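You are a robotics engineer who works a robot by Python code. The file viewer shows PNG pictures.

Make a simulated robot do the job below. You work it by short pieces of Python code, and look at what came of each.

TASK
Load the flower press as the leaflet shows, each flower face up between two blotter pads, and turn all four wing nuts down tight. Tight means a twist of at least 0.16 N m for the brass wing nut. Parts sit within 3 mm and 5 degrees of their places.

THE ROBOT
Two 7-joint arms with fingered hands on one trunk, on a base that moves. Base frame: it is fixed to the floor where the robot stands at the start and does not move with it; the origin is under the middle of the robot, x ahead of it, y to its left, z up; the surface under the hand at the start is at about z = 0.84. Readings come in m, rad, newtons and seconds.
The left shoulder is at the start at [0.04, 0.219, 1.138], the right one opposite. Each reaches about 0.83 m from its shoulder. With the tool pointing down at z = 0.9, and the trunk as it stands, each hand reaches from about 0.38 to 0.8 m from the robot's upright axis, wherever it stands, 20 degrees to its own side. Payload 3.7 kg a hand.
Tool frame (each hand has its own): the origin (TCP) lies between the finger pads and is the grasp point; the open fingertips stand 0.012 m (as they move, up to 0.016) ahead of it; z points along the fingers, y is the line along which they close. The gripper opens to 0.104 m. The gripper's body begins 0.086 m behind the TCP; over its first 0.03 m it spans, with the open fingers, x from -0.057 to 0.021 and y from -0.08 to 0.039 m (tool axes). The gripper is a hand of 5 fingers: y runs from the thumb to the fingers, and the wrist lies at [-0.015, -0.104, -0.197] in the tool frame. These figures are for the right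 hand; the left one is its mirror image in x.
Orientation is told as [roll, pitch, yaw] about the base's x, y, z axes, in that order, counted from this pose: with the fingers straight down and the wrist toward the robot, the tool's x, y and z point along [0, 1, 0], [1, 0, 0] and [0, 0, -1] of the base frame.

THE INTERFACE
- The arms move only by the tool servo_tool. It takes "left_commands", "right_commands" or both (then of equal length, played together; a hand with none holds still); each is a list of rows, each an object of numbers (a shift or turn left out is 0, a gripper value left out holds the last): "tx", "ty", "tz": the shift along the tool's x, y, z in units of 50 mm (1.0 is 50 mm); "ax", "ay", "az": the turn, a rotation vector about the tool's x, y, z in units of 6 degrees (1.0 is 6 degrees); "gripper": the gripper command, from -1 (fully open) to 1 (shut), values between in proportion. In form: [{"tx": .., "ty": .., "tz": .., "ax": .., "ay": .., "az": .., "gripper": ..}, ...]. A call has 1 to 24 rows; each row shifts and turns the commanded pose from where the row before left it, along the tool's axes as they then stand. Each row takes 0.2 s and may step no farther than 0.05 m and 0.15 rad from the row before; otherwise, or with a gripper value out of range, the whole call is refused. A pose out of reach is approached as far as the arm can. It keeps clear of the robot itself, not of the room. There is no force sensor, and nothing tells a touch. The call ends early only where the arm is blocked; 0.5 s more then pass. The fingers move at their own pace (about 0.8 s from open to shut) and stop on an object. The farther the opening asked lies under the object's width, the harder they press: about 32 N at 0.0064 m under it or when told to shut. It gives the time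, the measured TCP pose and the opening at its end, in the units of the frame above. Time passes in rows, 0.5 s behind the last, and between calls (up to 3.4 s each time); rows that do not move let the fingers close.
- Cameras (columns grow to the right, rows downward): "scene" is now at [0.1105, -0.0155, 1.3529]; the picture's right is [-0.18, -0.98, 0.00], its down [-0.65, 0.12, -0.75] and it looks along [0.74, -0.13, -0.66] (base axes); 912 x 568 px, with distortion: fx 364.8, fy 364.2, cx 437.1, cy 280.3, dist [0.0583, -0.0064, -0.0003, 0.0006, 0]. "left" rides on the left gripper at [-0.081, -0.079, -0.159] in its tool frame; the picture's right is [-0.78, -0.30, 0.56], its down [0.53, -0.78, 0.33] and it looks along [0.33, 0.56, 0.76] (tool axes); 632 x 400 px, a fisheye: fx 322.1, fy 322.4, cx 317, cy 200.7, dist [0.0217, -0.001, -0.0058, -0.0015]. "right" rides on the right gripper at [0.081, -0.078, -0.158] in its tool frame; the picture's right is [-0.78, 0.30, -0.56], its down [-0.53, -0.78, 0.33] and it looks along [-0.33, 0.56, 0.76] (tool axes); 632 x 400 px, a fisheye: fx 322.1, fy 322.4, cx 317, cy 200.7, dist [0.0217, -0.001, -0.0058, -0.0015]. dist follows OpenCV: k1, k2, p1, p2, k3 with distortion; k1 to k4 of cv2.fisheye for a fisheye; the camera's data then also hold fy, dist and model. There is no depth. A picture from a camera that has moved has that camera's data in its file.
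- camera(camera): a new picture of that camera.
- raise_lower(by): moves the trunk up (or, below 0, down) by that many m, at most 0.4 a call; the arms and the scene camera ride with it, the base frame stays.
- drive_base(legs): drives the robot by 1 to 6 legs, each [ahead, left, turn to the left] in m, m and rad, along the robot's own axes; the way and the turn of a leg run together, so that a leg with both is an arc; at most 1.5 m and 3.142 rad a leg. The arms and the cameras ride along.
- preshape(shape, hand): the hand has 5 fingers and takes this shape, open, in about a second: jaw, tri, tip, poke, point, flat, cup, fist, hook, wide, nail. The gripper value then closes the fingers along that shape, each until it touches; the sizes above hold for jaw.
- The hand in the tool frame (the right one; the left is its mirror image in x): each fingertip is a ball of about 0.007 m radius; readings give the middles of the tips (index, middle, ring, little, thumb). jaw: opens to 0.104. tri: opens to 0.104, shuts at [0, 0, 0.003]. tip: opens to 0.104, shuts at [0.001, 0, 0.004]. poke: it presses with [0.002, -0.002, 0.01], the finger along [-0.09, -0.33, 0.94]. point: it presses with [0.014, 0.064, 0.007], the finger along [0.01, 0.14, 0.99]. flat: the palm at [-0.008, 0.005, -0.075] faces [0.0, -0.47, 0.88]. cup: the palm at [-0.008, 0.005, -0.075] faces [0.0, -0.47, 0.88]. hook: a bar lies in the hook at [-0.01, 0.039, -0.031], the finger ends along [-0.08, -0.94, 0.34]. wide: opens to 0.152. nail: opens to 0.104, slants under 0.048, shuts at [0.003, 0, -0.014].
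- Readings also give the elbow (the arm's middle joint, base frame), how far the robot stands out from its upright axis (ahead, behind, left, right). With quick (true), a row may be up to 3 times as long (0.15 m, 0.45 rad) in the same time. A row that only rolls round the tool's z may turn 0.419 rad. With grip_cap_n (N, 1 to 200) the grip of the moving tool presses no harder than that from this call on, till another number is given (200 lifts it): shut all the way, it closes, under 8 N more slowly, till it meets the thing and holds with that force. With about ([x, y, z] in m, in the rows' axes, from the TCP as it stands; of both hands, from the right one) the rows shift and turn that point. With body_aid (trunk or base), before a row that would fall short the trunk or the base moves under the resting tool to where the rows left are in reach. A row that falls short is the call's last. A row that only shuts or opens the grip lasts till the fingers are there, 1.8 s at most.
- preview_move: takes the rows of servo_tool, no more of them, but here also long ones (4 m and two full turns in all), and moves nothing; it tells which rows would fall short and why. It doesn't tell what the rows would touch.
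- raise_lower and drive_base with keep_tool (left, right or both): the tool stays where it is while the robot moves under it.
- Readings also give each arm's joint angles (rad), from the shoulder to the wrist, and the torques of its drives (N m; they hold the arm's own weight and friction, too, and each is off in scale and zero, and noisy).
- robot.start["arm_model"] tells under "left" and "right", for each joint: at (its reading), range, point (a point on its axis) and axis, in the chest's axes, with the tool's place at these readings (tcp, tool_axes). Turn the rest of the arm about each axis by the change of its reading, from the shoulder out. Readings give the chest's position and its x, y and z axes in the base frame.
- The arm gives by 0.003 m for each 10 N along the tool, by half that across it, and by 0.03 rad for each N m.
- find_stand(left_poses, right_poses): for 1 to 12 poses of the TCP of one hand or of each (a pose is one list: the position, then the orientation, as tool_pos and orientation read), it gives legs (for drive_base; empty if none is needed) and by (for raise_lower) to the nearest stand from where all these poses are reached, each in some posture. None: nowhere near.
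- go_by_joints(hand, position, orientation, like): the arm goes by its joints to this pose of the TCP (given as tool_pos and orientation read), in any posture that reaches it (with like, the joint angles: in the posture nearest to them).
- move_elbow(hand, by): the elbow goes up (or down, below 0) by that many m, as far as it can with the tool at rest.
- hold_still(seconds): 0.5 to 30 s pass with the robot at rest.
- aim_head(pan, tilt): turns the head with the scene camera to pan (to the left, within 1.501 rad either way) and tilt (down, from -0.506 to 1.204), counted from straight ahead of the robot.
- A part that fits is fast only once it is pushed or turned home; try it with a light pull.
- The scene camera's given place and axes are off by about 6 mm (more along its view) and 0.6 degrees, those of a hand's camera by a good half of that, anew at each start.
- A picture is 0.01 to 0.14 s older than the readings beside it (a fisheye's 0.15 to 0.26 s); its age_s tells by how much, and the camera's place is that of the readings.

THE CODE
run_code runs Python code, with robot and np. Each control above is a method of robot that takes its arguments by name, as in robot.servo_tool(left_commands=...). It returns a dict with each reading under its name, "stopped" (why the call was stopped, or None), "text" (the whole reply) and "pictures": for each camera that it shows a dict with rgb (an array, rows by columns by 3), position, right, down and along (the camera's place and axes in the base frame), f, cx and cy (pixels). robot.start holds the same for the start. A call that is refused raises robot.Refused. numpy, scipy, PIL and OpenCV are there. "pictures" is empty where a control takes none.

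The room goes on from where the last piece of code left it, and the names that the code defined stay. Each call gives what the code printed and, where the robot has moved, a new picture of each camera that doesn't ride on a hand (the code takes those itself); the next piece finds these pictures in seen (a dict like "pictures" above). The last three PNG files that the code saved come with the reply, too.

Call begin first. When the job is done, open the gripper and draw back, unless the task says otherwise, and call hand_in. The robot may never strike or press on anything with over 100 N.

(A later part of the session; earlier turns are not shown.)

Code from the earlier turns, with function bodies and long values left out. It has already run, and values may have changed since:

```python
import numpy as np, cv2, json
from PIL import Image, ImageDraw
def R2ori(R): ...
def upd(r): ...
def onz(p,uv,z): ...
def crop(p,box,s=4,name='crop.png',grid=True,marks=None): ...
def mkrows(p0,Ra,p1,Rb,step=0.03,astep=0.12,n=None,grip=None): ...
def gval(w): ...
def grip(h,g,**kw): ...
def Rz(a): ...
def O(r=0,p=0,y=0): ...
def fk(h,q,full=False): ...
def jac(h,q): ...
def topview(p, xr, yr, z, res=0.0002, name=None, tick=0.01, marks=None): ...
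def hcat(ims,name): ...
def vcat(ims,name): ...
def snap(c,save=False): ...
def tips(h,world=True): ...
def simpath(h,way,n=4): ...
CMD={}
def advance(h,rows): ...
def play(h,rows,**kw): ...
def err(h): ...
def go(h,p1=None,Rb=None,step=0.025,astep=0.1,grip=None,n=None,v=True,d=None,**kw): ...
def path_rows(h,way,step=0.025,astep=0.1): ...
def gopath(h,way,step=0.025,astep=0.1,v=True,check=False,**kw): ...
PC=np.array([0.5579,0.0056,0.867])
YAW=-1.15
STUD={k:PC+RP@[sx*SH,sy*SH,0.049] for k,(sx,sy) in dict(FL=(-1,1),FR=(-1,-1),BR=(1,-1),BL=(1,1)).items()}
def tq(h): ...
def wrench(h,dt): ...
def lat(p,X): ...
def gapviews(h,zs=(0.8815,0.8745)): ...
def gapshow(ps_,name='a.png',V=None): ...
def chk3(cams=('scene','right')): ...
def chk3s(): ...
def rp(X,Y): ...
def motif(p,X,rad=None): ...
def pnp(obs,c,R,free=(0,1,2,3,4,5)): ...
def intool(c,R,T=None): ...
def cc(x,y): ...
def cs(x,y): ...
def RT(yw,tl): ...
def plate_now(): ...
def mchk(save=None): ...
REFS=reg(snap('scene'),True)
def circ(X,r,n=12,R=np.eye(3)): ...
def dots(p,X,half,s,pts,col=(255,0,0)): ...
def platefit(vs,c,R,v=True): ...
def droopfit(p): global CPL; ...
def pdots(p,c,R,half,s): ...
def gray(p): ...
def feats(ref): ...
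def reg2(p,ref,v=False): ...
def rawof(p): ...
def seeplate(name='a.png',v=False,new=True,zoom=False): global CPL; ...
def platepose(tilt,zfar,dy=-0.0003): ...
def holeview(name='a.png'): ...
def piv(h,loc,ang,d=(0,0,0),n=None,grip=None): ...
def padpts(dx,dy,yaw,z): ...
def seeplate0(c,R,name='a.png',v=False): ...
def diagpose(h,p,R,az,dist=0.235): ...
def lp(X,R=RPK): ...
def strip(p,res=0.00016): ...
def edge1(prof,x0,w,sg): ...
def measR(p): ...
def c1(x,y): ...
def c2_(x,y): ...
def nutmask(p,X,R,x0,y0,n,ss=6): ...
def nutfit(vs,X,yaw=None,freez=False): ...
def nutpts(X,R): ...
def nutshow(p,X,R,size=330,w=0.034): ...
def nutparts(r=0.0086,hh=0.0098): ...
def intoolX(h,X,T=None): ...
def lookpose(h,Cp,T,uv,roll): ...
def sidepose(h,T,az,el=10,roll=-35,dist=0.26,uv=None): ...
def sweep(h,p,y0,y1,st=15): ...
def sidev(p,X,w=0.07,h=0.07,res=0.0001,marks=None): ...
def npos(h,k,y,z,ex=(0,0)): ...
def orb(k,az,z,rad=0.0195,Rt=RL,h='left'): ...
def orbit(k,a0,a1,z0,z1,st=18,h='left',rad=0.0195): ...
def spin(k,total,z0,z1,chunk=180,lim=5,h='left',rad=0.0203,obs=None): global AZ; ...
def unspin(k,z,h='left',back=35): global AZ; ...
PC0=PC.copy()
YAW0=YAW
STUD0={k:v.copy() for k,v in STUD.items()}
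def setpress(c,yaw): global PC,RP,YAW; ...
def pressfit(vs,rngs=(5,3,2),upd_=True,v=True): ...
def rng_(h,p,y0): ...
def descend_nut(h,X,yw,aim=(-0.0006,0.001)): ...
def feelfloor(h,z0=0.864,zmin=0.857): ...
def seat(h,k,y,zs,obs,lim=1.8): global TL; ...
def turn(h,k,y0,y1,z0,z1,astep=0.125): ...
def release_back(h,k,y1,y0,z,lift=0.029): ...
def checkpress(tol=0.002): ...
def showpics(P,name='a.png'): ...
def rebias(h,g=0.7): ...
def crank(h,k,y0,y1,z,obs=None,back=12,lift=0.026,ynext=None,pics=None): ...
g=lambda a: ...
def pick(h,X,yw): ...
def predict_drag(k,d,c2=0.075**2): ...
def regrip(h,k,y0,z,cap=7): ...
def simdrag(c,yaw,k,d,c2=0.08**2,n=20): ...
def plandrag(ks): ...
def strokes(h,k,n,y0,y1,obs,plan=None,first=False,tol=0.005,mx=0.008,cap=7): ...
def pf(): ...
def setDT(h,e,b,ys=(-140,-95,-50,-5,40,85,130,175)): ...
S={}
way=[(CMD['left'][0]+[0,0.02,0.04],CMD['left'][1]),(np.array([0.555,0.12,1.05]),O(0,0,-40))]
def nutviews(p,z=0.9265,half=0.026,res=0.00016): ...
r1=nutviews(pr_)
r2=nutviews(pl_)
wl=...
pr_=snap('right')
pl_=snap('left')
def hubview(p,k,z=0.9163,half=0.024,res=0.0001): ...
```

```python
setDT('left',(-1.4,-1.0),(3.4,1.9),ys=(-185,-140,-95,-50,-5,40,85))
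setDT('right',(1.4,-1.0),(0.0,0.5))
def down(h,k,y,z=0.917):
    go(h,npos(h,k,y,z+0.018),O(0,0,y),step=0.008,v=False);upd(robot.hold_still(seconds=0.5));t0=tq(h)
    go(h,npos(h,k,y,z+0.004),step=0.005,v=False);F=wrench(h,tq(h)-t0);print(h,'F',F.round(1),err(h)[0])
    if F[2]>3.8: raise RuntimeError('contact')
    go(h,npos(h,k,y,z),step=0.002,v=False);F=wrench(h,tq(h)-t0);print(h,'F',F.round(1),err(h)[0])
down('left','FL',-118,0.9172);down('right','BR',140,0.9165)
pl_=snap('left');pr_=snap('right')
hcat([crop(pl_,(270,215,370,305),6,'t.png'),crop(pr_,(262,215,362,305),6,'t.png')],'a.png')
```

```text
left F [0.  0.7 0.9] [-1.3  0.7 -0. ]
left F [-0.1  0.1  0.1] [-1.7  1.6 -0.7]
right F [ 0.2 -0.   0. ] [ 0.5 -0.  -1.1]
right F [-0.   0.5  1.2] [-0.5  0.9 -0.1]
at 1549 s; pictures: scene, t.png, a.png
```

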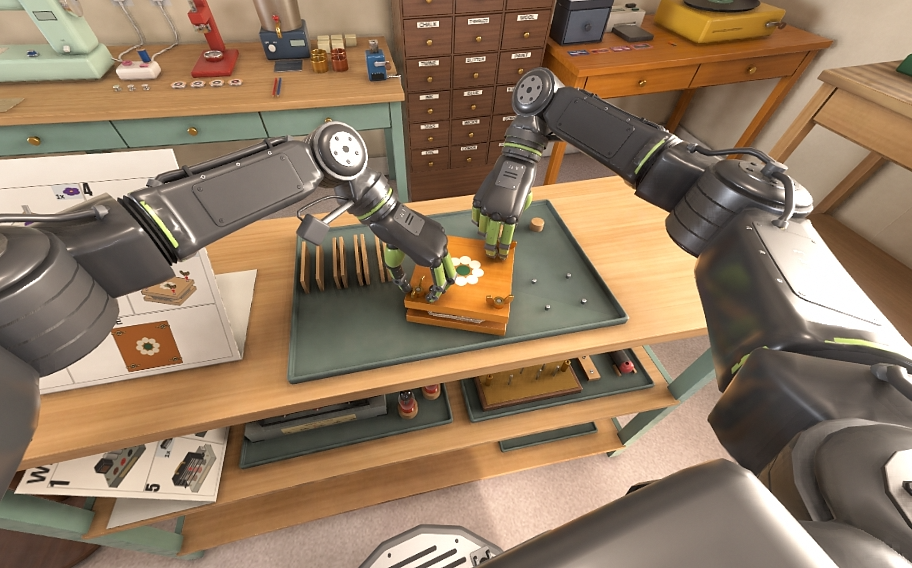

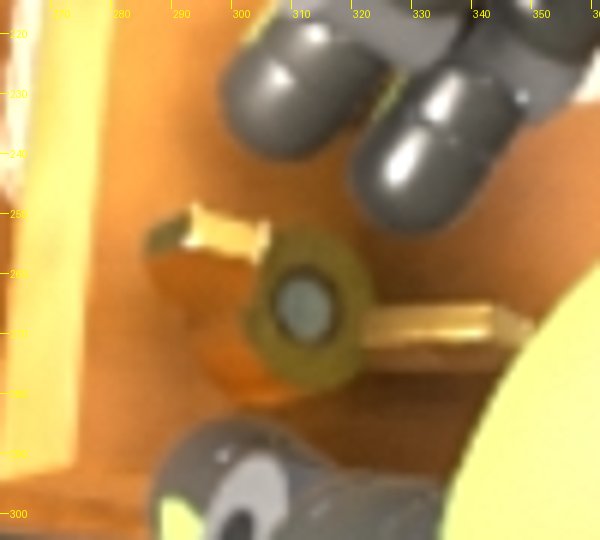

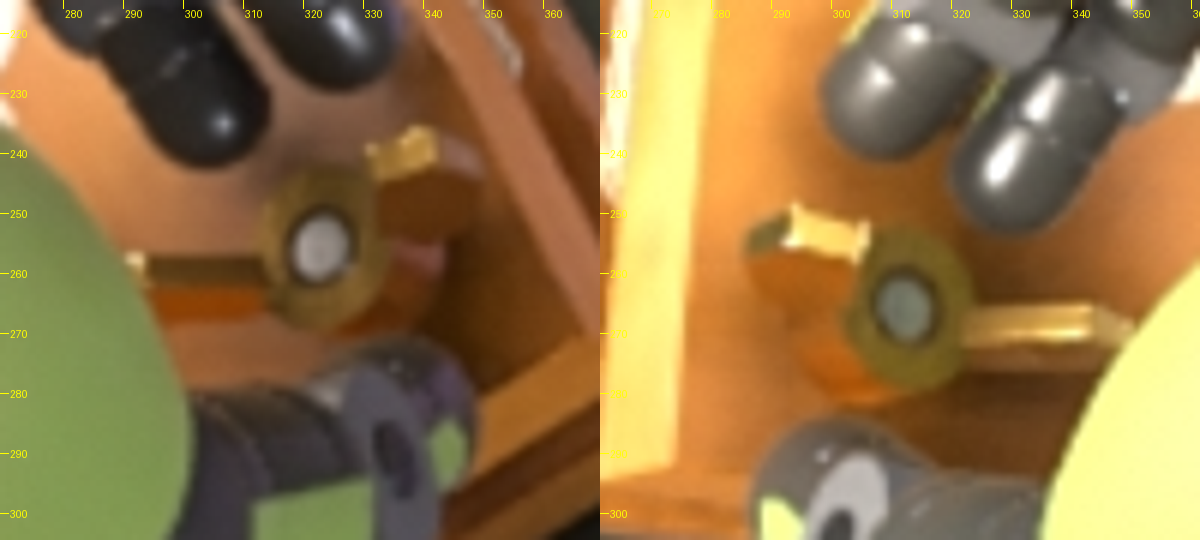

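```python
def play2(rl,rr,**kw):
    r=upd(robot.servo_tool(left_commands=rl,right_commands=rr,**kw));advance('left',rl);advance('right',rr)
    if r['stopped']: print(r['text'][:400]);raise RuntimeError('stopped')
    for h in ('left','right'):
        if np.linalg.norm(err(h)[0])>12: print(r['text'][:400]);raise RuntimeError('short '+h)
    return r
def rows2(way):
    out={'left':[],'right':[]}
    for h in out:
        p0,Ra=CMD[h]
        for w in way:
            p1,Rb=w[h];out[h]+=mkrows(p0,Ra,p1,Rb,n=1);p0,Ra=p1,Rb
    return out['left'],out['right']
def studsat(c,yaw):
    Rr=Rz(yaw-YAW0);return {k:np.r_[np.array(c)[:2]+Rr[:2,:2]@(STUD0[k][:2]-PC0[:2]),0.9163] for k in STUD0}
print(studsat(PC,YAW),STUD)
play2([{'gripper':1.0}],[{'gripper':1.0}],grip_cap_n=7)
play2([{'gripper':1.0}],[{'gripper':1.0}],grip_cap_n=14)
print((tips('left')*1000).round(0)[[0,1,4]] if np.abs(tips('left')).max()<1 else tips('left')[[0,1,4]]);print((tips('right')*1000).round(0)[[0,1,4]] if np.abs(tips('right')).max()<1 else tips('right')[[0,1,4]])
print(err('left'),err('right'))
def slide2(kl,kr,c1,y1,n=12):
    s0=studsat(PC,YAW);way=[]
    for s in np.linspace(0,1,n+1)[1:]:
        sk=studsat(PC[:2]+(np.array(c1)[:2]-PC[:2])*s,YAW+(y1-YAW)*s)
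        way.append({'left':(CMD['left'][0]+sk[kl]-s0[kl],CMD['left'][1]),'right':(CMD['right'][0]+sk[kr]-s0[kr],CMD['right'][1])})
    rl,rr=rows2(way);t=robot.preview_move(left_commands=rl,right_commands=rr)['text'];print(t[:200])
    play2(rl,rr);setpress(np.array(c1)[:2],y1)
slide2('FL','BR',(PC[:2]+PC0[:2])/2,(YAW+YAW0)/2)
print(err('left'),err('right'))
pl_=snap('left');pr_=snap('right')
hcat([crop(pl_,(270,215,370,305),6,'t.png'),crop(pr_,(262,215,362,305),6,'t.png')],'a.png')
print(PC,YAW);pressfit([reg2(snap('scene'),REFS)],upd_=False)
```

```text
{'FL': array([0.536 , 0.0804, 0.9163]), 'FR': array([ 0.486 , -0.0329,  0.9163]), 'BR': array([ 0.5992, -0.0829,  0.9163]), 'BL': array([0.6493, 0.0303, 0.9163])} {'FL': array([0.536 , 0.0804, 0.9163]), 'FR': array([ 0.486 , -0.0329,  0.9163]), 'BR': array([ 0.5992, -0.0829,  0.9163]), 'BL': array([0.6493, 0.0303, 0.9163])}
[[520.  76. 914.]
 [535.  66. 915.]
 [538.  91. 915.]]
[[586. -83. 912.]
 [598. -70. 912.]
 [610. -92. 912.]]
(array([-2.2,  0.4,  0.4]), array([-0.2, -0. ,  0. ])) (array([ 0.1, -0.9, -0.9]), array([ 0.2,  0.5, -1.1]))
every row is in reach
left fingertips at the last pose, as now bent (base frame): [[0.625, 0.059, 0.913], [0.637, 0.046, 0.914], [0.659, 0.046, 0.977], [0.667, 0.039, 0.983], [0.646, 0.069, 0.915]]
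ri
(array([ 2.7,  2.8, -0.3]), array([-0.1, -0.4,  0.2])) (array([-0. , -1.9, -1.5]), array([ 0.2,  0.7, -1.1]))
[0.5628 0.0022 0.867 ] -12.5
press [ 8.3 -2.5] dyaw -12.7 n 28 1 res 0.15
at 1554 s; pictures: scene, t.png, a.png
```

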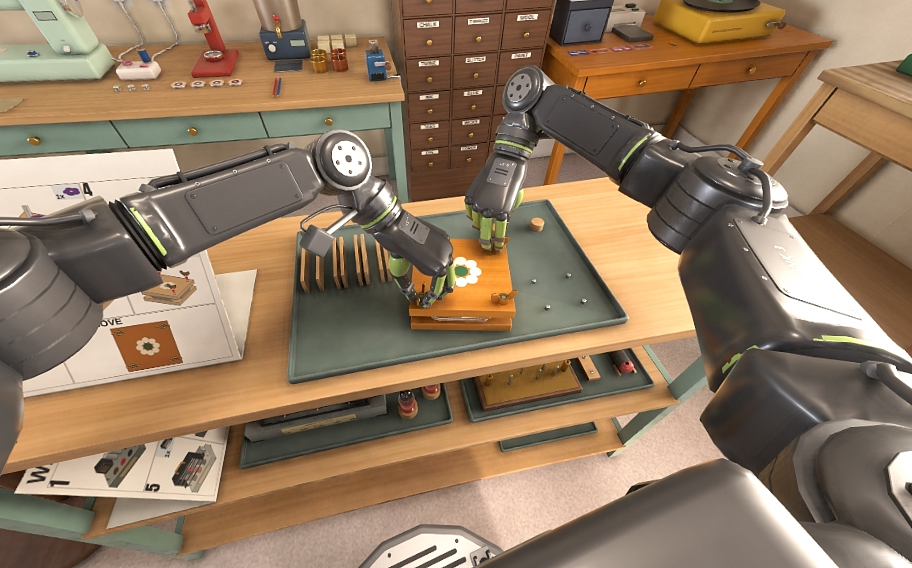

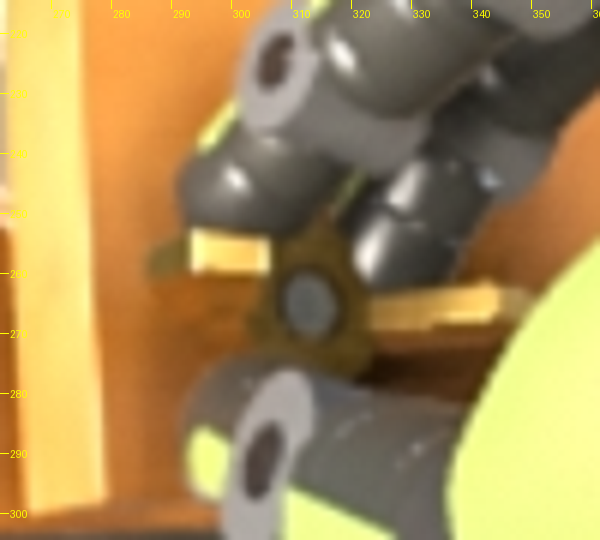

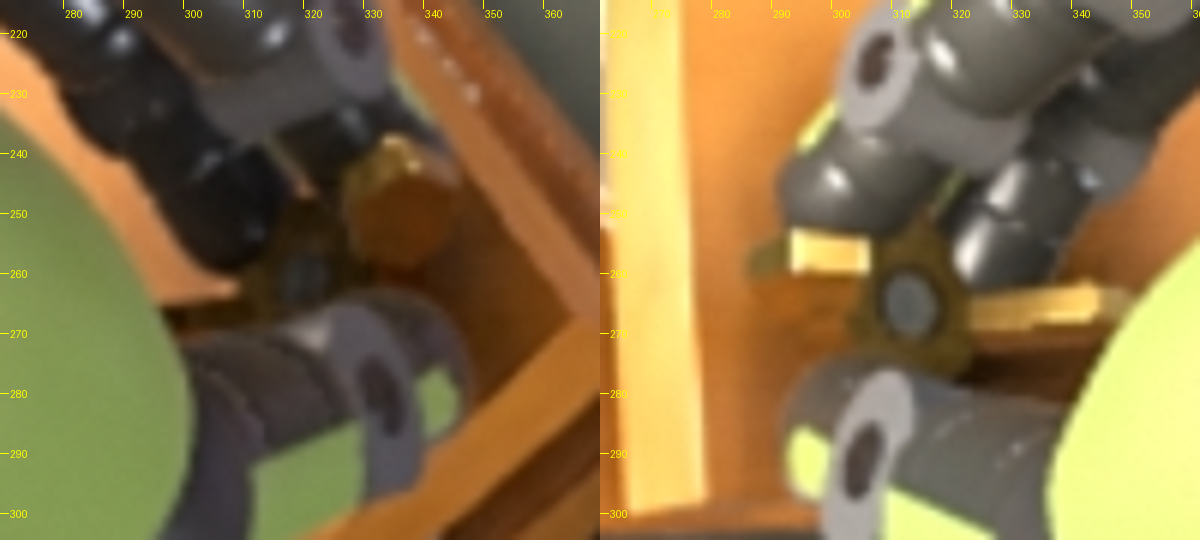

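```python
slide2('FL','BR',PC0[:2]+[-0.001,0],YAW0+0.7)
print(err('left'),err('right'))
pl_=snap('left');pr_=snap('right')
hcat([crop(pl_,(270,215,370,305),6,'t.png'),crop(pr_,(262,215,362,305),6,'t.png')],'a.png')
ps_=reg2(snap('scene'),REFS)
print(PC,YAW);pressfit([ps_],upd_=False)
def ttips(h): return (tips(h,False)[[0,1,4]]*1000).round(1).tolist()
print(ttips('left'),ttips('right'))
vcat([Image.fromarray(pr_['rgb']),Image.fromarray(pl_['rgb'])],'b.png')
```

```text
every row is in reach
left fingertips at the last pose, as now bent (base frame): [[0.606, 0.058, 0.914], [0.616, 0.044, 0.914], [0.636, 0.042, 0.983], [0.645, 0.034, 0.987], [0.624, 0.067, 0.915]]
ri
(array([-0.4,  2.9,  0.9]), array([-0.2, -0.1,  0.4])) (array([-1.3, -3. , -0.3]), array([ 0.3,  0.7, -1. ]))
[0.5569 0.0056 0.867 ] -0.44999999999999996
press [0.7 1.1] dyaw -0.39 n 18 0 res 0.03
[[-8.6, 3.4, 3.0], [9.0, 5.8, 3.1], [-0.9, -17.0, 3.3]] [[8.9, 7.7, 3.6], [-8.0, 8.1, 3.7], [0.9, -13.8, 3.3]]
at 1556 s; pictures: scene, t.png, a.png, b.png
```

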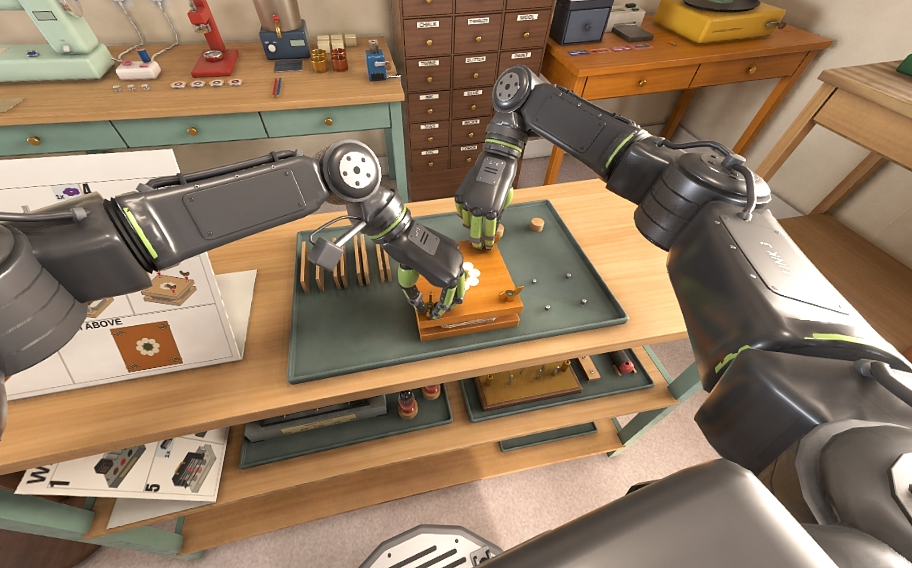

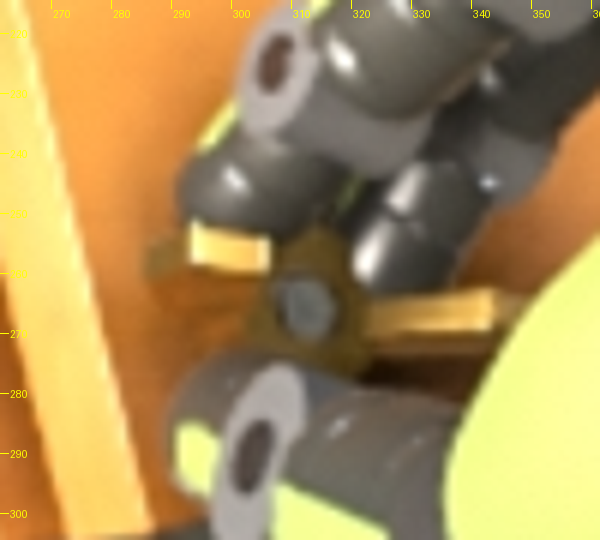

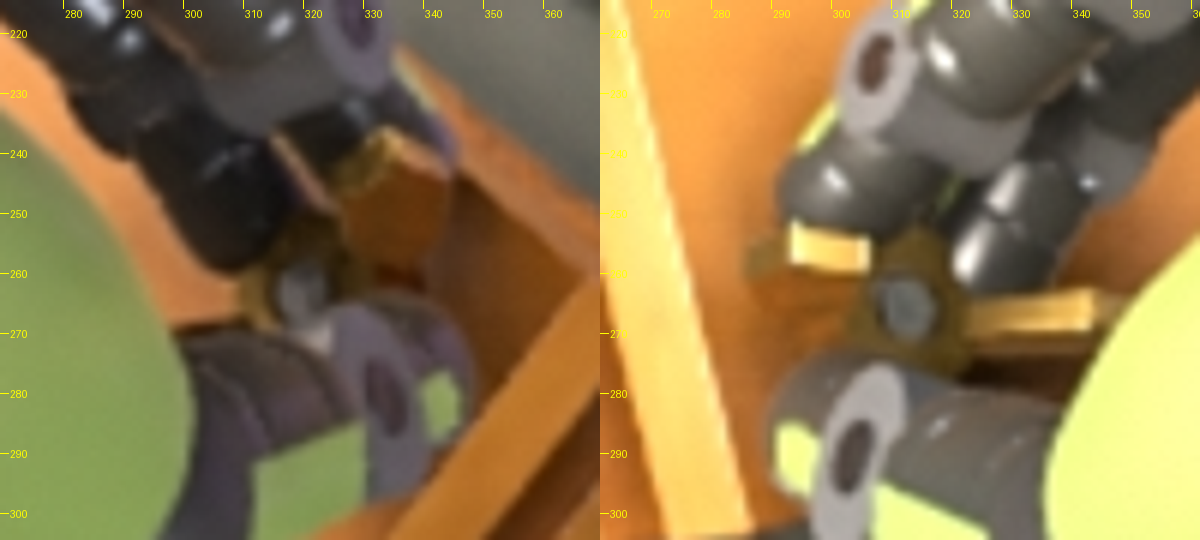

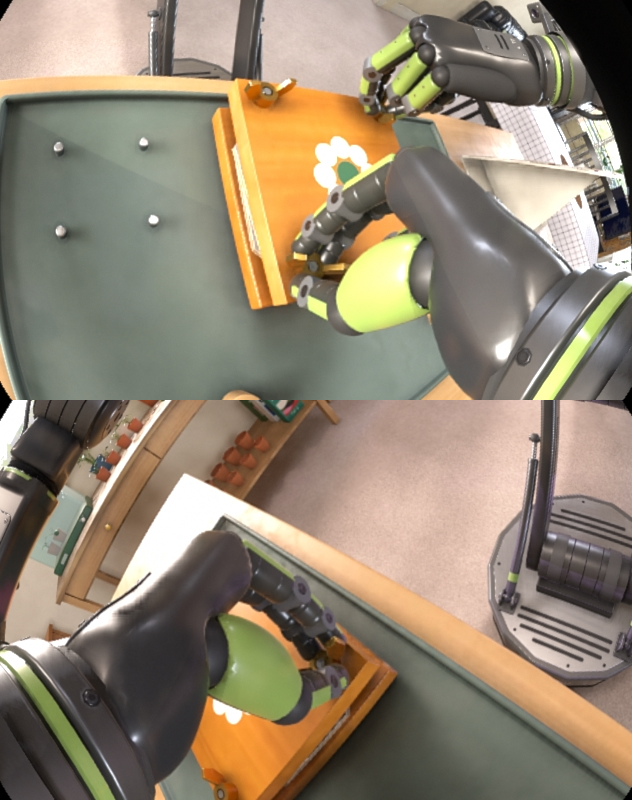

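```python
def axes_tool(h):
    m=robot.start['arm_model'][h];return m
m_=robot.start['arm_model']['right'];print(m_.keys() if isinstance(m_,dict) else type(m_))
q_=np.array(S['last']['right_joint angles']);o_=fk('right',q_,full=True);print(len(o_),[np.shape(x) for x in o_])
J_=jac('right',q_);print(len(J_) if isinstance(J_,tuple) else J_.shape)
pt_,Rt_=o_[0],o_[1]
for a_ in o_[2:]:
    print(np.round(np.array(a_)@Rt_,3));print(np.round((np.array(a_)-pt_)@Rt_,3))
ts=[]
for i in range(8):
    upd(robot.hold_still(seconds=0.5));ts.append(np.r_[tq('right'),tq('left')])
ts=np.array(ts);print(ts.mean(0).round(3));print(ts.std(0).round(3))
```

```text
dict_keys(['at', 'range', 'point', 'axis', 'slides', 'tcp', 'tool_axes'])
4 [(3,), (3, 3), (7, 3), (7, 3)]
4
[[ 0.071 -0.138 -0.001]
 [ 0.116 -0.19  -0.001]
 [ 0.099 -0.283  0.011]
 [ 0.041 -0.496  0.037]
 [-0.034 -0.556  0.035]
 [-0.211 -0.647  0.023]
 [-0.211 -0.613  0.067]]
[[ 0.267  0.404 -0.222]
 [ 0.312  0.352 -0.222]
 [ 0.295  0.26  -0.209]
 [ 0.237  0.046 -0.183]
 [ 0.162 -0.014 -0.185]
 [-0.015 -0.104 -0.197]
 [-0.015 -0.071 -0.153]]
[[ 0.657 -0.754 -0.001]
 [ 0.127  0.109  0.986]
 [-0.177 -0.975  0.131]
 [ 0.148 -0.158 -0.976]
 [-0.889 -0.454 -0.061]
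 [ 0.344 -0.75   0.565]
 [ 0.     0.602  0.799]]
[[ 0.853 -0.212 -0.222]
 [ 0.323  0.651  0.765]
 [ 0.019 -0.433 -0.089]
 [ 0.344  0.384 -1.197]
 [-0.693  0.088 -0.282]
 [ 0.54  -0.208  0.345]
 [ 0.196  1.144  0.578]]
[18.012 -3.491  5.615  2.702  1.925  0.304 -0.095 16.291 -2.346  6.54   1.108  1.483  1.059 -0.209]
[0.134 0.273 0.078 0.187 0.054 0.066 0.021 0.159 0.126 0.135 0.122 0.026 0.077 0.013]
at 1560 s; pictures: scene
```

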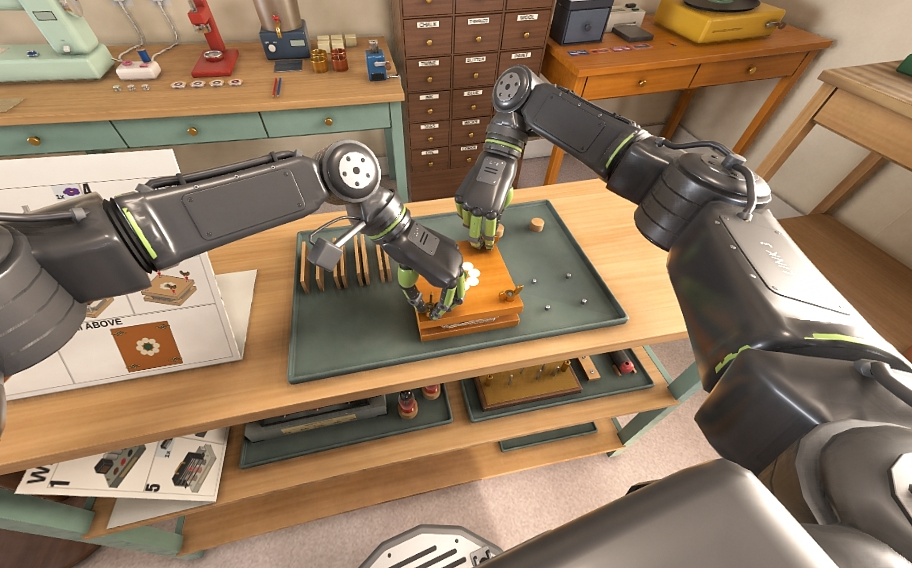

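```python
SIG=np.array([0.15,0.2,0.1,0.15,0.04,0.07,0.017])
def Jtool(h):
    q=np.array(S['last'][h+'_joint angles']);pt,Rt,P,A=fk(h,q,full=True);P=(np.array(P)-pt)@Rt;A=np.array(A)@Rt
    return np.c_[np.cross(A,np.array([0,0,0.004])-P),A]
def w6(h,dt,pm=0.06):
    # wrench that the hand applies, tool axes; weak prior that the tilting moments are small
    J=Jtool(h);Am=np.vstack([J/SIG[:,None],np.c_[np.zeros((2,3)),np.eye(2)/pm,np.zeros(2)]]);b=np.r_[dt/SIG,0,0]
    return np.linalg.lstsq(Am,b,rcond=None)[0]
def tqavg(h,n=3):
    t=[tq(h)]
    for i in range(n-1): upd(robot.hold_still(seconds=0.5));t.append(tq(h))
    return np.array(t)
print(intoolX('right',onz(pr_,(312.3,265.5),0.9163)),intoolX('left',onz(pl_,(319.7,263),0.9163)))
go('left',d=(0,0.0012,0));go('right',d=(-0.0005,-0.0015,0))
def anchor(h,k,y,e):
    b=(STUD[k][:2]-CMD[h][0][:2])*1e3-(O(0,0,y)@np.r_[e,0])[:2]
    setDT(h,e,b,ys=tuple(range(-185,190,15)));return b
print(anchor('right','BR',140,(1.2,-1.2)))
print(sweep('right',CMD['right'][0],140,-40))
def ncrop(h):
    p=snap(h);return crop(p,(275,228,353,296) if h=='right' else (280,222,358,290),4,'t.png',grid=False)
def wind(h,k,ys,z,lim=0.3,t0=None):
    ims=[];log=[]
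    if t0 is None: t0=tq(h)
    for y in ys:
        y0=np.degrees(R2ori(CMD[h][1]))[2]
        gopath(h,[(npos(h,k,yy,z),O(0,0,yy)) for yy in np.linspace(y0,y,3)[1:]],astep=0.1,v=False)
        t=tq(h);log.append(t);print(y,'t7 %.3f'%t[6],err(h),ttips(h));ims.append(ncrop(h))
        if abs(t[6]-t0[6])>lim: break
    return ims,log
ims,log=wind('right','BR',(120,90,60,30,0,-40),0.9168)
hcat(ims,'a.png')
```

```text
[-1.8 -1.2 -0.1] [ 3.3 -3.9  0.5]
left cmd [0.4928 0.0659 0.9172] err [-0.3  0.4 -0.3] [-0.3 -0.   0.4] open 0.0073
right cmd [ 0.618  -0.0572  0.9165] err [ 0.5 -2.1 -0.1] [ 0.3  0.7 -1.1] open 0.0072
[0.2122 2.0656]
every row is in reach
120 t7 -0.040 (array([ 0. , -1.5, -0.4]), array([ 0.2,  0.5, -1.2])) [[8.6, 7.7, 5.2], [-8.3, 10.2, 3.6], [-2.6, -12.7, 3.3]]
90 t7 -0.010 (array([-0.7,  0.3, -1.2]), array([ 0.2,  0.5, -1.3])) [[9.1, 8.1, 4.1], [-8.3, 10.2, 3.6], [0.4, -12.8, 3.0]]
60 t7 -0.020 (array([-1.3,  0.9, -1.1]), array([ 0.3,  0.8, -1.1])) [[9.1, 8.1, 4.1], [-9.5, 8.5, 4.0], [0.7, -12.7, 3.5]]
30 t7 -0.020 (array([-0.7,  1.5, -1.2]), array([ 0.6,  0.5, -1.1])) [[7.6, 8.3, 3.7], [-9.5, 8.5, 4.0], [0.7, -12.7, 3.5]]
0 t7 -0.050 (array([-0.5,  1.3, -1.6]), array([ 0.3,  0.2, -1. ])) [[9.1, 8.2, 4.1], [-9.5, 8.5, 4.0], [-0.3, -13.1, 3.2]]
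-40 t7 0.130 (array([ 0.4, -0.9, -0.8]), array([ 0.2,  0.4, -0.6])) [[8.0, 4.1, 2.5], [-8.8, 10.7, 3.2], [-3.0, -14.2, 1.5]]
at 1571 s; pictures: scene, t.png, a.png
```

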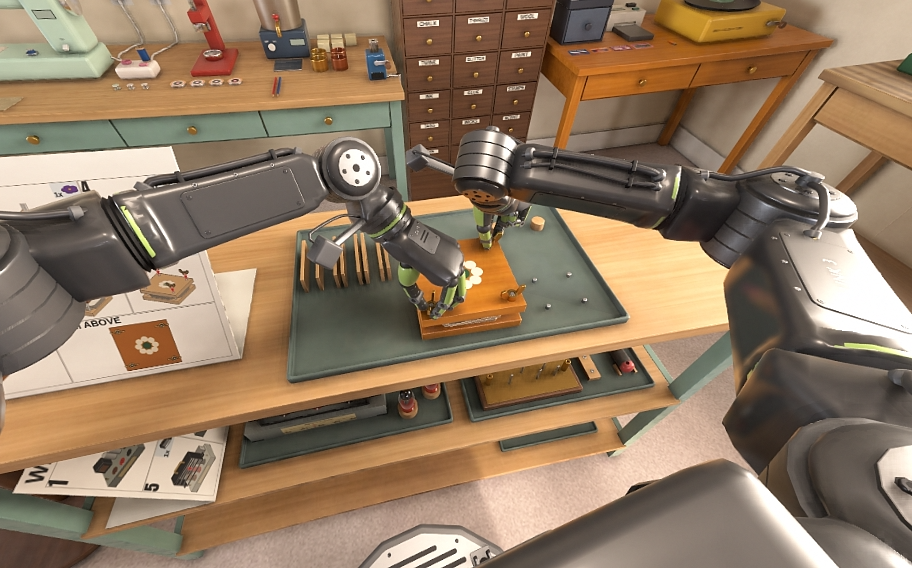

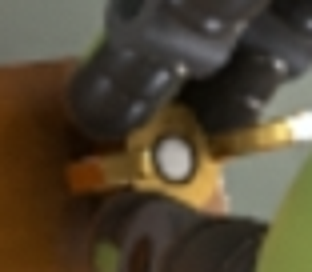

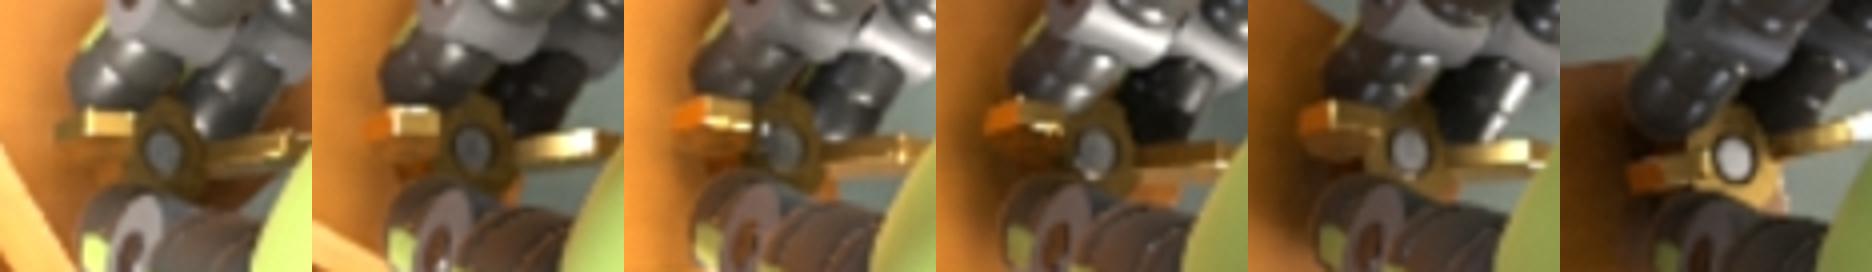

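```python
def relmeas(h,n=3):
    t1=tqavg(h,n);print('closed t7',t1[:,6]);e1=err(h)[1]
    play(h,[{'gripper':gval(0.026)}]);t2=tqavg(h,n);print('open t7',t2[:,6])
    W=w6(h,t1.mean(0)-t2.mean(0));print('F',W[:3].round(1),'M',W[3:].round(3),'twist give',e1,err(h)[1]);return W
relmeas('right')
pr_=snap('right')
go('right',npos('right','BR',-40,0.946),step=0.01)
pr2_=snap('right')
hcat([topview(pr2_,(0.594,0.644),(-0.083,-0.033),0.9255,res=0.0001),topview(pr_,(0.594,0.644),(-0.083,-0.033),0.9255,res=0.0001)],'a.png')
pressfit([reg2(snap('scene'),REFS)],upd_=False)
```

```text
closed t7 [0.13 0.06 0.17]
open t7 [ 0.   -0.02  0.02]
F [-1.6  2.4 -0.5] M [-0.013  0.013  0.17 ] twist give [ 0.2  0.5 -0.7] [ 0.1  0.5 -1. ]
right cmd [ 0.6182 -0.0605  0.946 ] err [-0.5  0.3 -2.6] [-0.   0.5 -1. ] open 0.0272
press [-1.3 -1.9] dyaw -1.59 n 22 0 res 0.04
at 1575 s; pictures: scene, a.png
```

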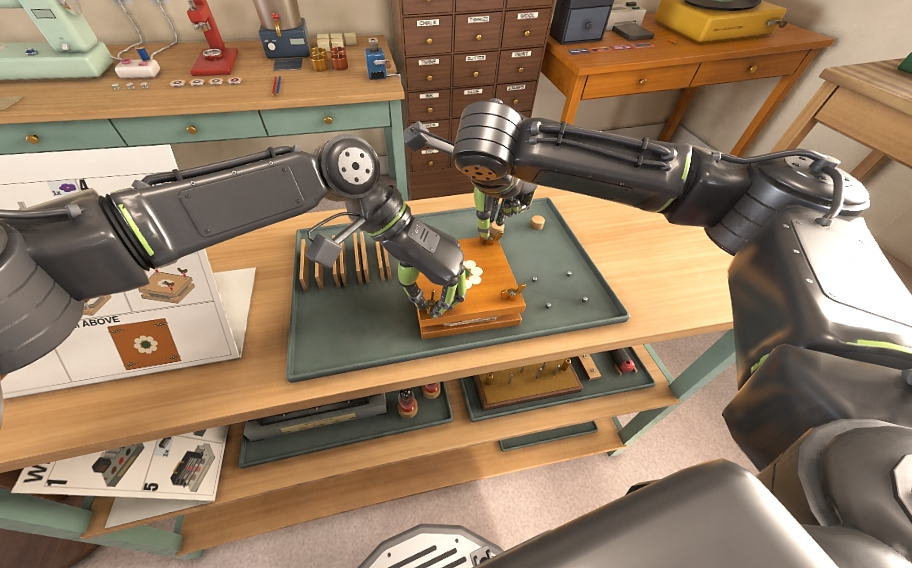

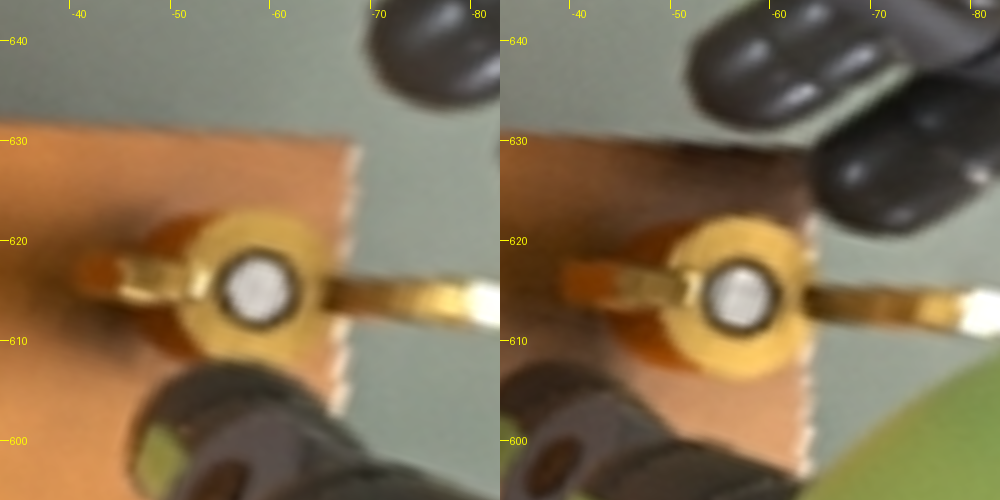

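```python
print(sweep('right',npos('right','BR',-40,0.946),-40,170,15))
for y in (150,160,166): print(y,robot.preview_move(right_commands=path_rows('right',[(npos('right','BR',yy,0.946),O(0,0,yy)) for yy in np.linspace(-40,y,8)]+[(npos('right','BR',y,0.9168),O(0,0,y))],0.3,0.5))['text'].split('\n')[0][:200])
print(np.array(robot.start['arm_model']['right']['range']))
```

```text
every row is in reach
150 every row is in reach
160 every row is in reach
166 every row is in reach
[[-1.1519  2.9671]
 [-0.4014  2.5656]
 [-2.5656  2.5656]
 [ 0.0349  2.5133]
 [-2.8623  2.8623]
 [-2.0071  2.0071]
 [-3.002   3.002 ]]
at 1575 s; pictures: scene
```

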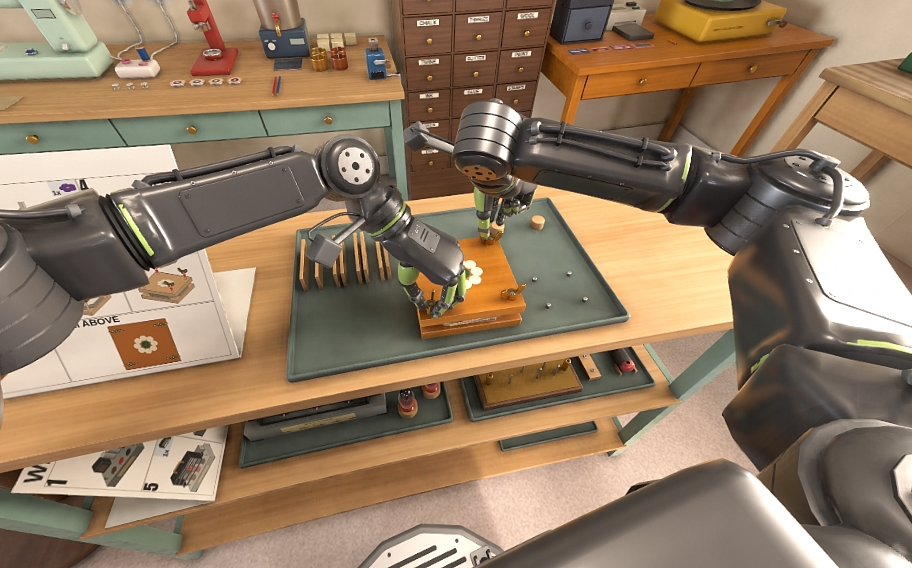

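```python
def findstud(p,X,half=0.009,res=0.0001):
    im=np.array(topview(p,(X[0]-half,X[0]+half),(X[1]-half,X[1]+half),0.9163,res=res,tick=1.0)).astype(float)
    sat=(im[...,0]-im[...,2])/(im.sum(2)/3+25)
    n=im.shape[0];yy,xx=np.mgrid[-60:61,-60:61];rr=np.hypot(xx,yy)*res
    K=-(rr<0.0028).astype(float)/(rr<0.0028).sum()+((rr>0.0048)&(rr<0.006)).astype(float)/((rr>0.0048)&(rr<0.006)).sum()
    c=cv2.filter2D(sat,-1,K,borderType=cv2.BORDER_REPLICATE);i,j=np.unravel_index(np.argmax(c),c.shape)
    return np.array([X[0]+half-(i+0.5)*res,X[1]+half-(j+0.5)*res,0.9163]),c.max()
def centre(h,k,y,e,z=0.946):
    Xs=[];es=[]
    for i in range(2):
        go(h,d=(0,0,0.0005*(1-2*i)),v=False);p=snap(h);X,sc=findstud(p,STUD[k]);Xs.append(X-err(h)[0]*1e-3);es.append(err(h)[0])
    X=np.mean(Xs,0);b=(STUD[k]-X)[:2]*1e3;print(h,k,'b',b.round(1),'spread',((Xs[0]-Xs[1])*1e3).round(1),'score %.2f'%sc,'err',np.mean(es,0))
    setDT(h,e,b,ys=tuple(range(-185,190,15)));return p,X,np.mean(es,0)
gopath('right',[(npos('right','BR',yy,0.948),O(0,0,yy)) for yy in np.linspace(-40,160,6)],astep=0.14)
pr_,X_,e_=centre('right','BR',160,(0.5,-1.2))
hcat([hubview(pr_,'BR'),hubview(pr_,'BR',0.9255)],'a.png');print(X_+e_*1e-3)
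```

```text
right cmd [ 0.6174 -0.0573  0.948 ] err [ 0.3 -0.4 -1.3] [-0.1  0.6 -1.1] open 0.0266
right BR b [4.7 5.5] spread [-0.4 -0.2  0.6] score 0.54 err [ 1.  -0.1  0.3]
[ 0.6146 -0.0624  0.9163]
at 1583 s; pictures: scene, a.png
```

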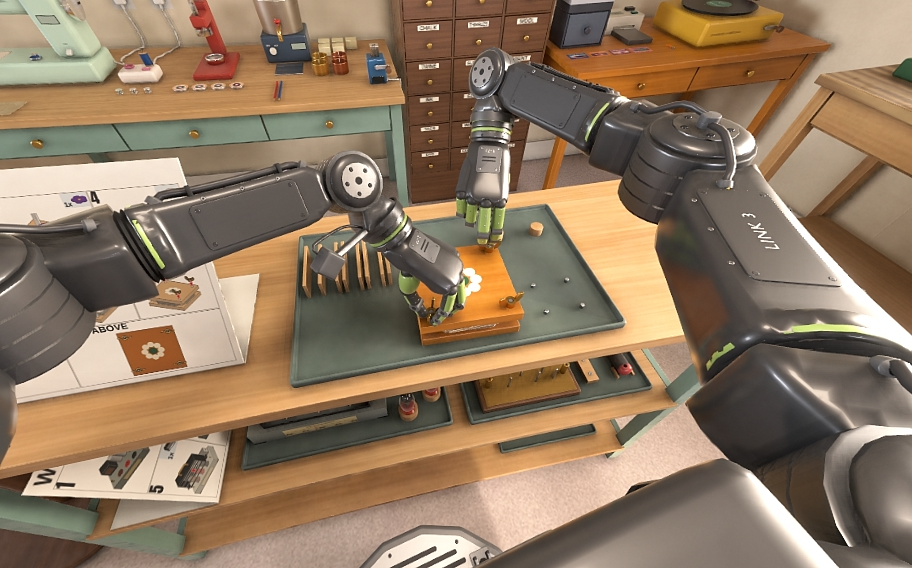

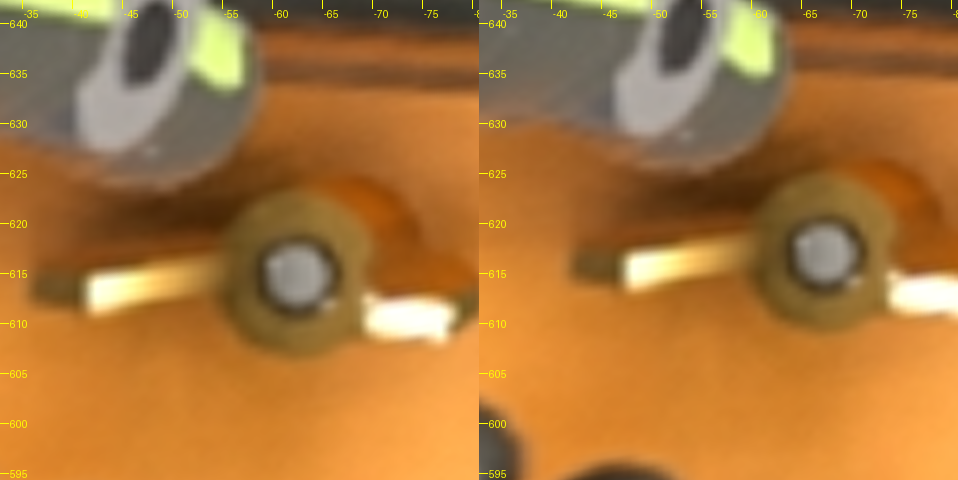

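```python
go('right',npos('right','BR',160,0.944),v=False)
down('right','BR',160,0.9168)
t_open=tqavg('right',3);print('open',t_open[:,6])
play('right',[{'gripper':1.0}],grip_cap_n=22)
print('closed',tq('right')[6],ttips('right'),err('right'))
ims,log=wind('right','BR',(148,136,124,112,100,88),0.9168,lim=0.30,t0=np.r_[np.zeros(6),-0.01])
hcat(ims,'a.png')
for t in log: print(w6('right',t-t_open.mean(0)).round(2))
```

```text
right F [-0.5  0.4 -0.1] [0.5 0.8 1.4]
right F [0.1 0.1 0.4] [-0.7  0.5 -0.2]
open [0.05 0.02 0.03]
closed -0.01 [[9.0, 6.1, 4.6], [-6.3, 5.8, 4.5], [1.1, -15.6, 3.0]] (array([-0.6,  0.8, -0.4]), array([ 0. ,  0.6, -1.1]))
148 t7 0.000 (array([ 0.3, -1.2,  0.2]), array([ 0.3,  0.6, -1.2])) [[8.4, 5.4, 4.0], [-6.8, 7.2, 3.9], [-2.5, -14.7, 1.9]]
136 t7 -0.080 (array([-1.7, -1.3,  0.3]), array([ 0.1,  0.8, -0.8])) [[9.2, 2.5, 3.4], [-9.8, 8.0, 4.5], [-3.8, -14.8, 1.9]]
124 t7 0.090 (array([-2.1,  0.4, -2.2]), array([-0.1,  0.9, -0.5])) [[7.9, 1.4, 2.1], [-8.8, 7.9, 4.1], [1.0, -14.3, 1.6]]
112 t7 0.110 (array([-2.8,  0.6, -1.7]), array([ 0.3,  0.6, -0.3])) [[6.6, 1.1, 1.5], [-6.9, 8.2, 5.5], [-2.2, -14.6, 3.6]]
100 t7 0.040 (array([-2.9,  0.1,  0. ]), array([ 0.5,  1.1, -0. ])) [[6.7, -5.2, -0.2], [-7.5, 8.8, 6.4], [-8.4, -14.0, 1.9]]
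88 t7 0.100 (array([-3.6,  1.5,  2.2]), array([ 0.7,  0.9, -0.6])) [[5.4, -11.3, -2.9], [-5.1, 9.6, 7.0], [-10.3, -11.0, 2.1]]
[-2.32  3.27  0.92 -0.12 -0.02  0.05]
[-4.93  4.72  1.51 -0.26  0.01  0.05]
[-3.57  5.23  1.44 -0.3  -0.03  0.22]
[-7.87  4.58  4.87 -0.22 -0.12  0.55]
[-8.34  5.57  4.31 -0.23 -0.13  0.48]
[-6.38  3.47  8.03 -0.16 -0.15  0.53]
at 1598 s; pictures: scene, t.png, a.png
```

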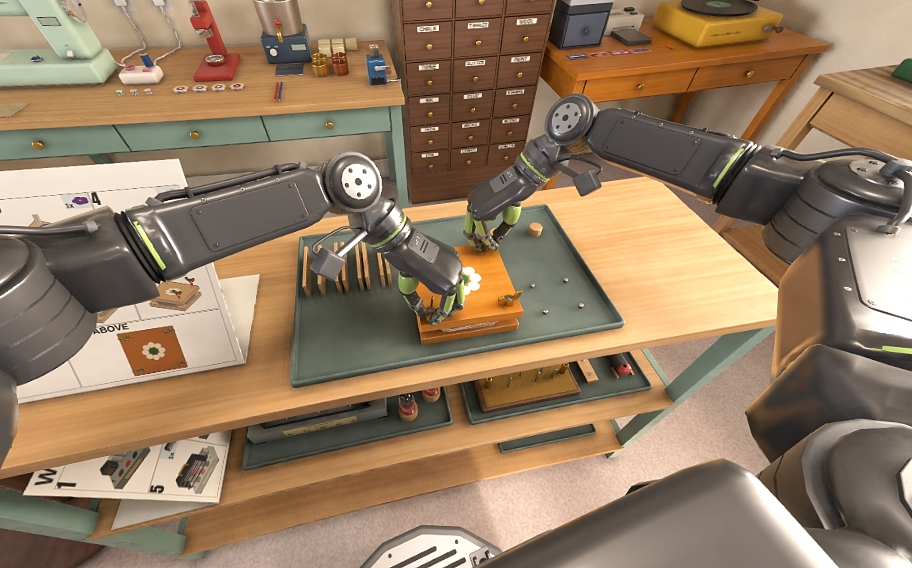

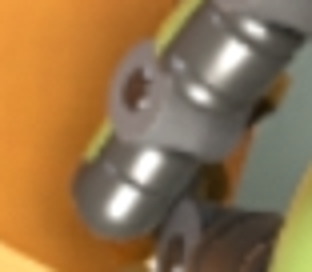

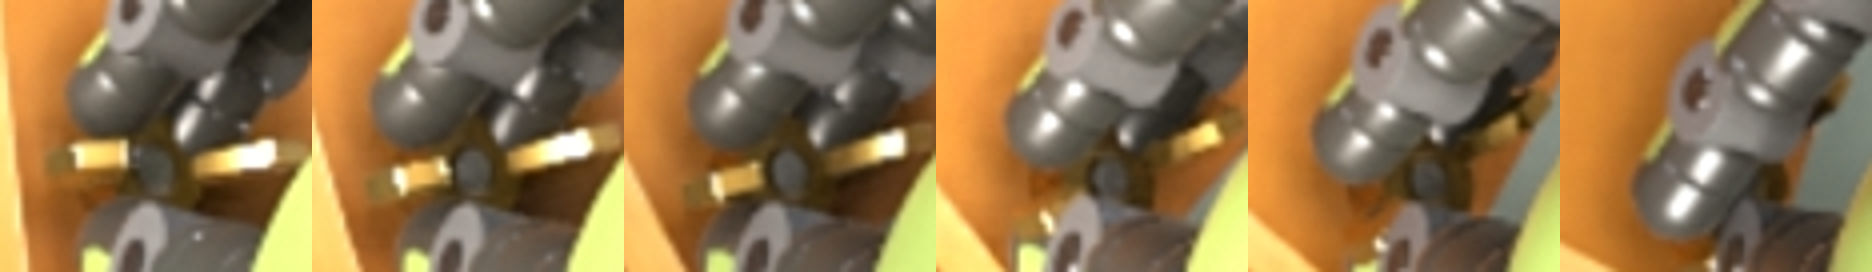

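```python
t1_=tqavg('right',3);tl1_=tq('left');print(t1_[:,6],err('left'),ttips('left'))
play('right',[{'gripper':gval(0.03)}])
t2_=tqavg('right',2);print('open',ttips('right'),err('right'));print(w6('right',t1_.mean(0)-t2_.mean(0)).round(2))
i1=ncrop('right')
gopath('right',[(npos('right','BR',yy,0.9172),O(0,0,yy)) for yy in (100,115,130)],astep=0.1)
print(ttips('right'));i2=ncrop('right')
go('right',npos('right','BR',130,0.946),step=0.008)
pr_=snap('right')
hcat([i1,i2,hubview(pr_,'BR',0.9255,0.03,0.00012)],'a.png')
pressfit([reg2(snap('scene'),REFS)],upd_=False)
```

```text
[0.1  0.02 0.04] (array([-1.5, -0.3,  0.3]), array([-0.3, -0. ,  0. ])) [[-8.8, 3.5, 3.5], [8.6, 8.8, 3.8], [-0.2, -15.9, 2.8]]
open [[8.5, 18.1, 3.3], [-9.0, 23.1, 4.2], [1.2, -22.4, 3.0]] (array([-0.9,  1.4, -0.4]), array([ 0. ,  0.5, -1. ]))
[-4.77  0.07  6.35  0.09 -0.01  0.25]
right cmd [ 0.6132 -0.0611  0.9172] err [ 0.7 -0.3 -0.7] [ 0.3  0.7 -1.1] open 0.0291
[[7.9, 22.4, 4.8], [-9.1, 22.1, 3.3], [-0.4, -22.7, 2.9]]
right cmd [ 0.6132 -0.0611  0.946 ] err [-1.3 -0.8 -0.4] [ 0.3  0.6 -1.2] open 0.0292
press [ 2.9 -1. ] dyaw -0.37 n 21 0 res 0.02
at 1605 s; pictures: scene, t.png, a.png
```

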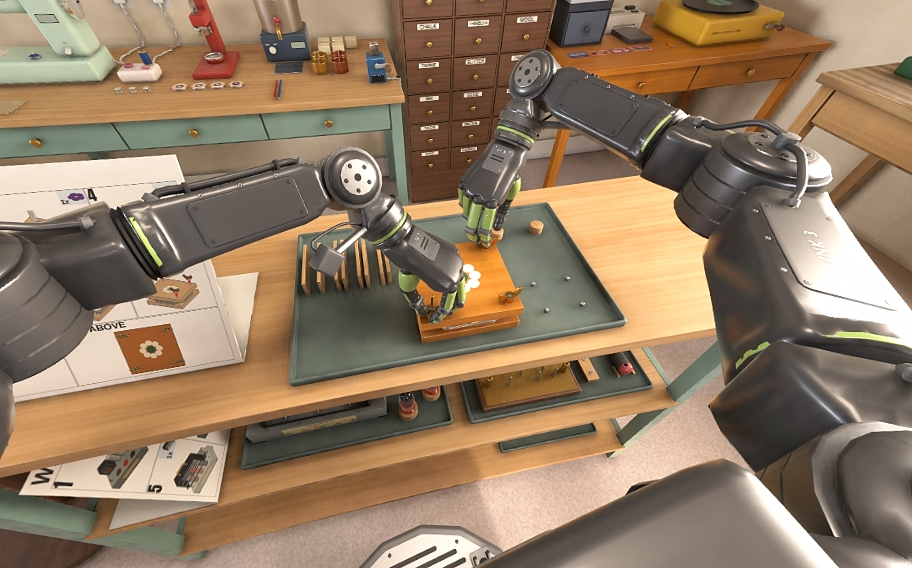

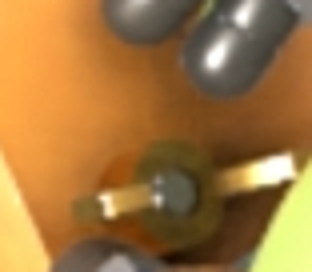

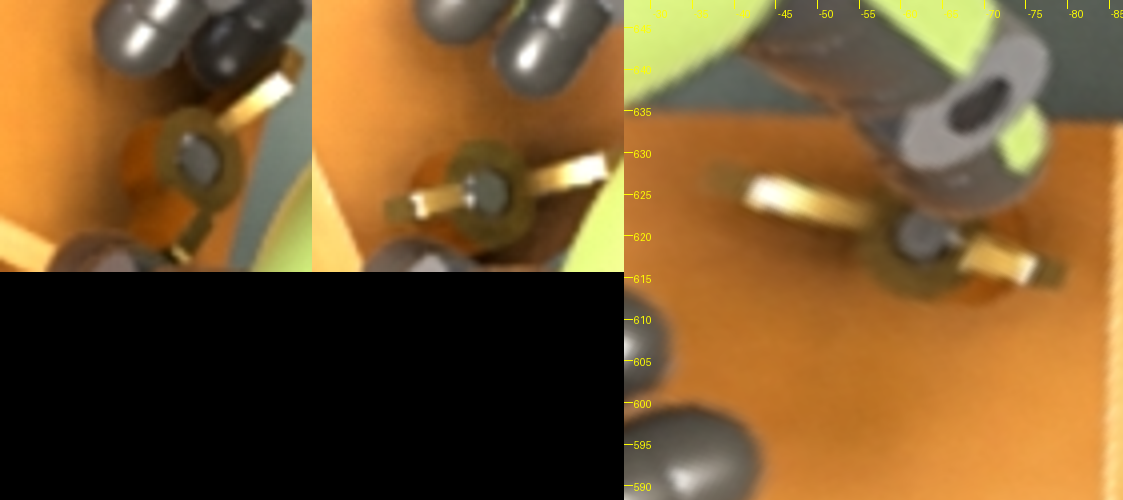

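```python
play('right',[{'gripper':gval(0.026)}])
go('right',npos('right','BR',152,0.946),O(0,0,152),v=False)
checkpress(0.0005)
pr_,X_,e_=centre('right','BR',152,(0.0,-1.2))
go('right',npos('right','BR',152,0.944),v=False)
down('right','BR',152,0.9168)
play('right',[{'gripper':1.0}],grip_cap_n=14)
print(ttips('right'),err('right'))
i1=ncrop('right');i2=ncrop('left')
pl_=snap('left');X_,sc=findstud(pl_,STUD['FL']);print(intoolX('left',X_),sc,err('left'),ttips('left'))
print(anchor('left','FL',-118,(0,-2.5)));print(sweep('left',CMD['left'][0],-118,-168,10))
hcat([i1,i2],'a.png')
```

```text
press [ 2.9 -1.1] dyaw -0.28 n 21 0 res 0.02
right BR b [ 1.5 -0.9] spread [0.  0.1 0.5] score 0.32 err [-0.4  -0.2   0.45]
right F [ 0.5 -0.3  1. ] [-1.4 -0.3 -0.5]
right F [0.2 0.3 0.4] [ 0.1  0.  -0.9]
[[7.9, 5.7, 4.6], [-8.8, 5.4, 3.3], [-0.4, -16.2, 3.3]] (array([ 0.4, -0.1, -1.2]), array([ 0.1,  0.5, -1.3]))
[ 5.7 -4.8  1.3] 0.34774732707253425 (array([-1.9, -0.5,  0.4]), array([-0.2,  0.1,  0. ])) [[-8.8, 3.5, 3.5], [9.2, 8.8, 3.7], [-0.2, -14.6, 1.9]]
[ 6.496  -0.1286]
every row is in reach
at 1613 s; pictures: scene, t.png, a.png
```

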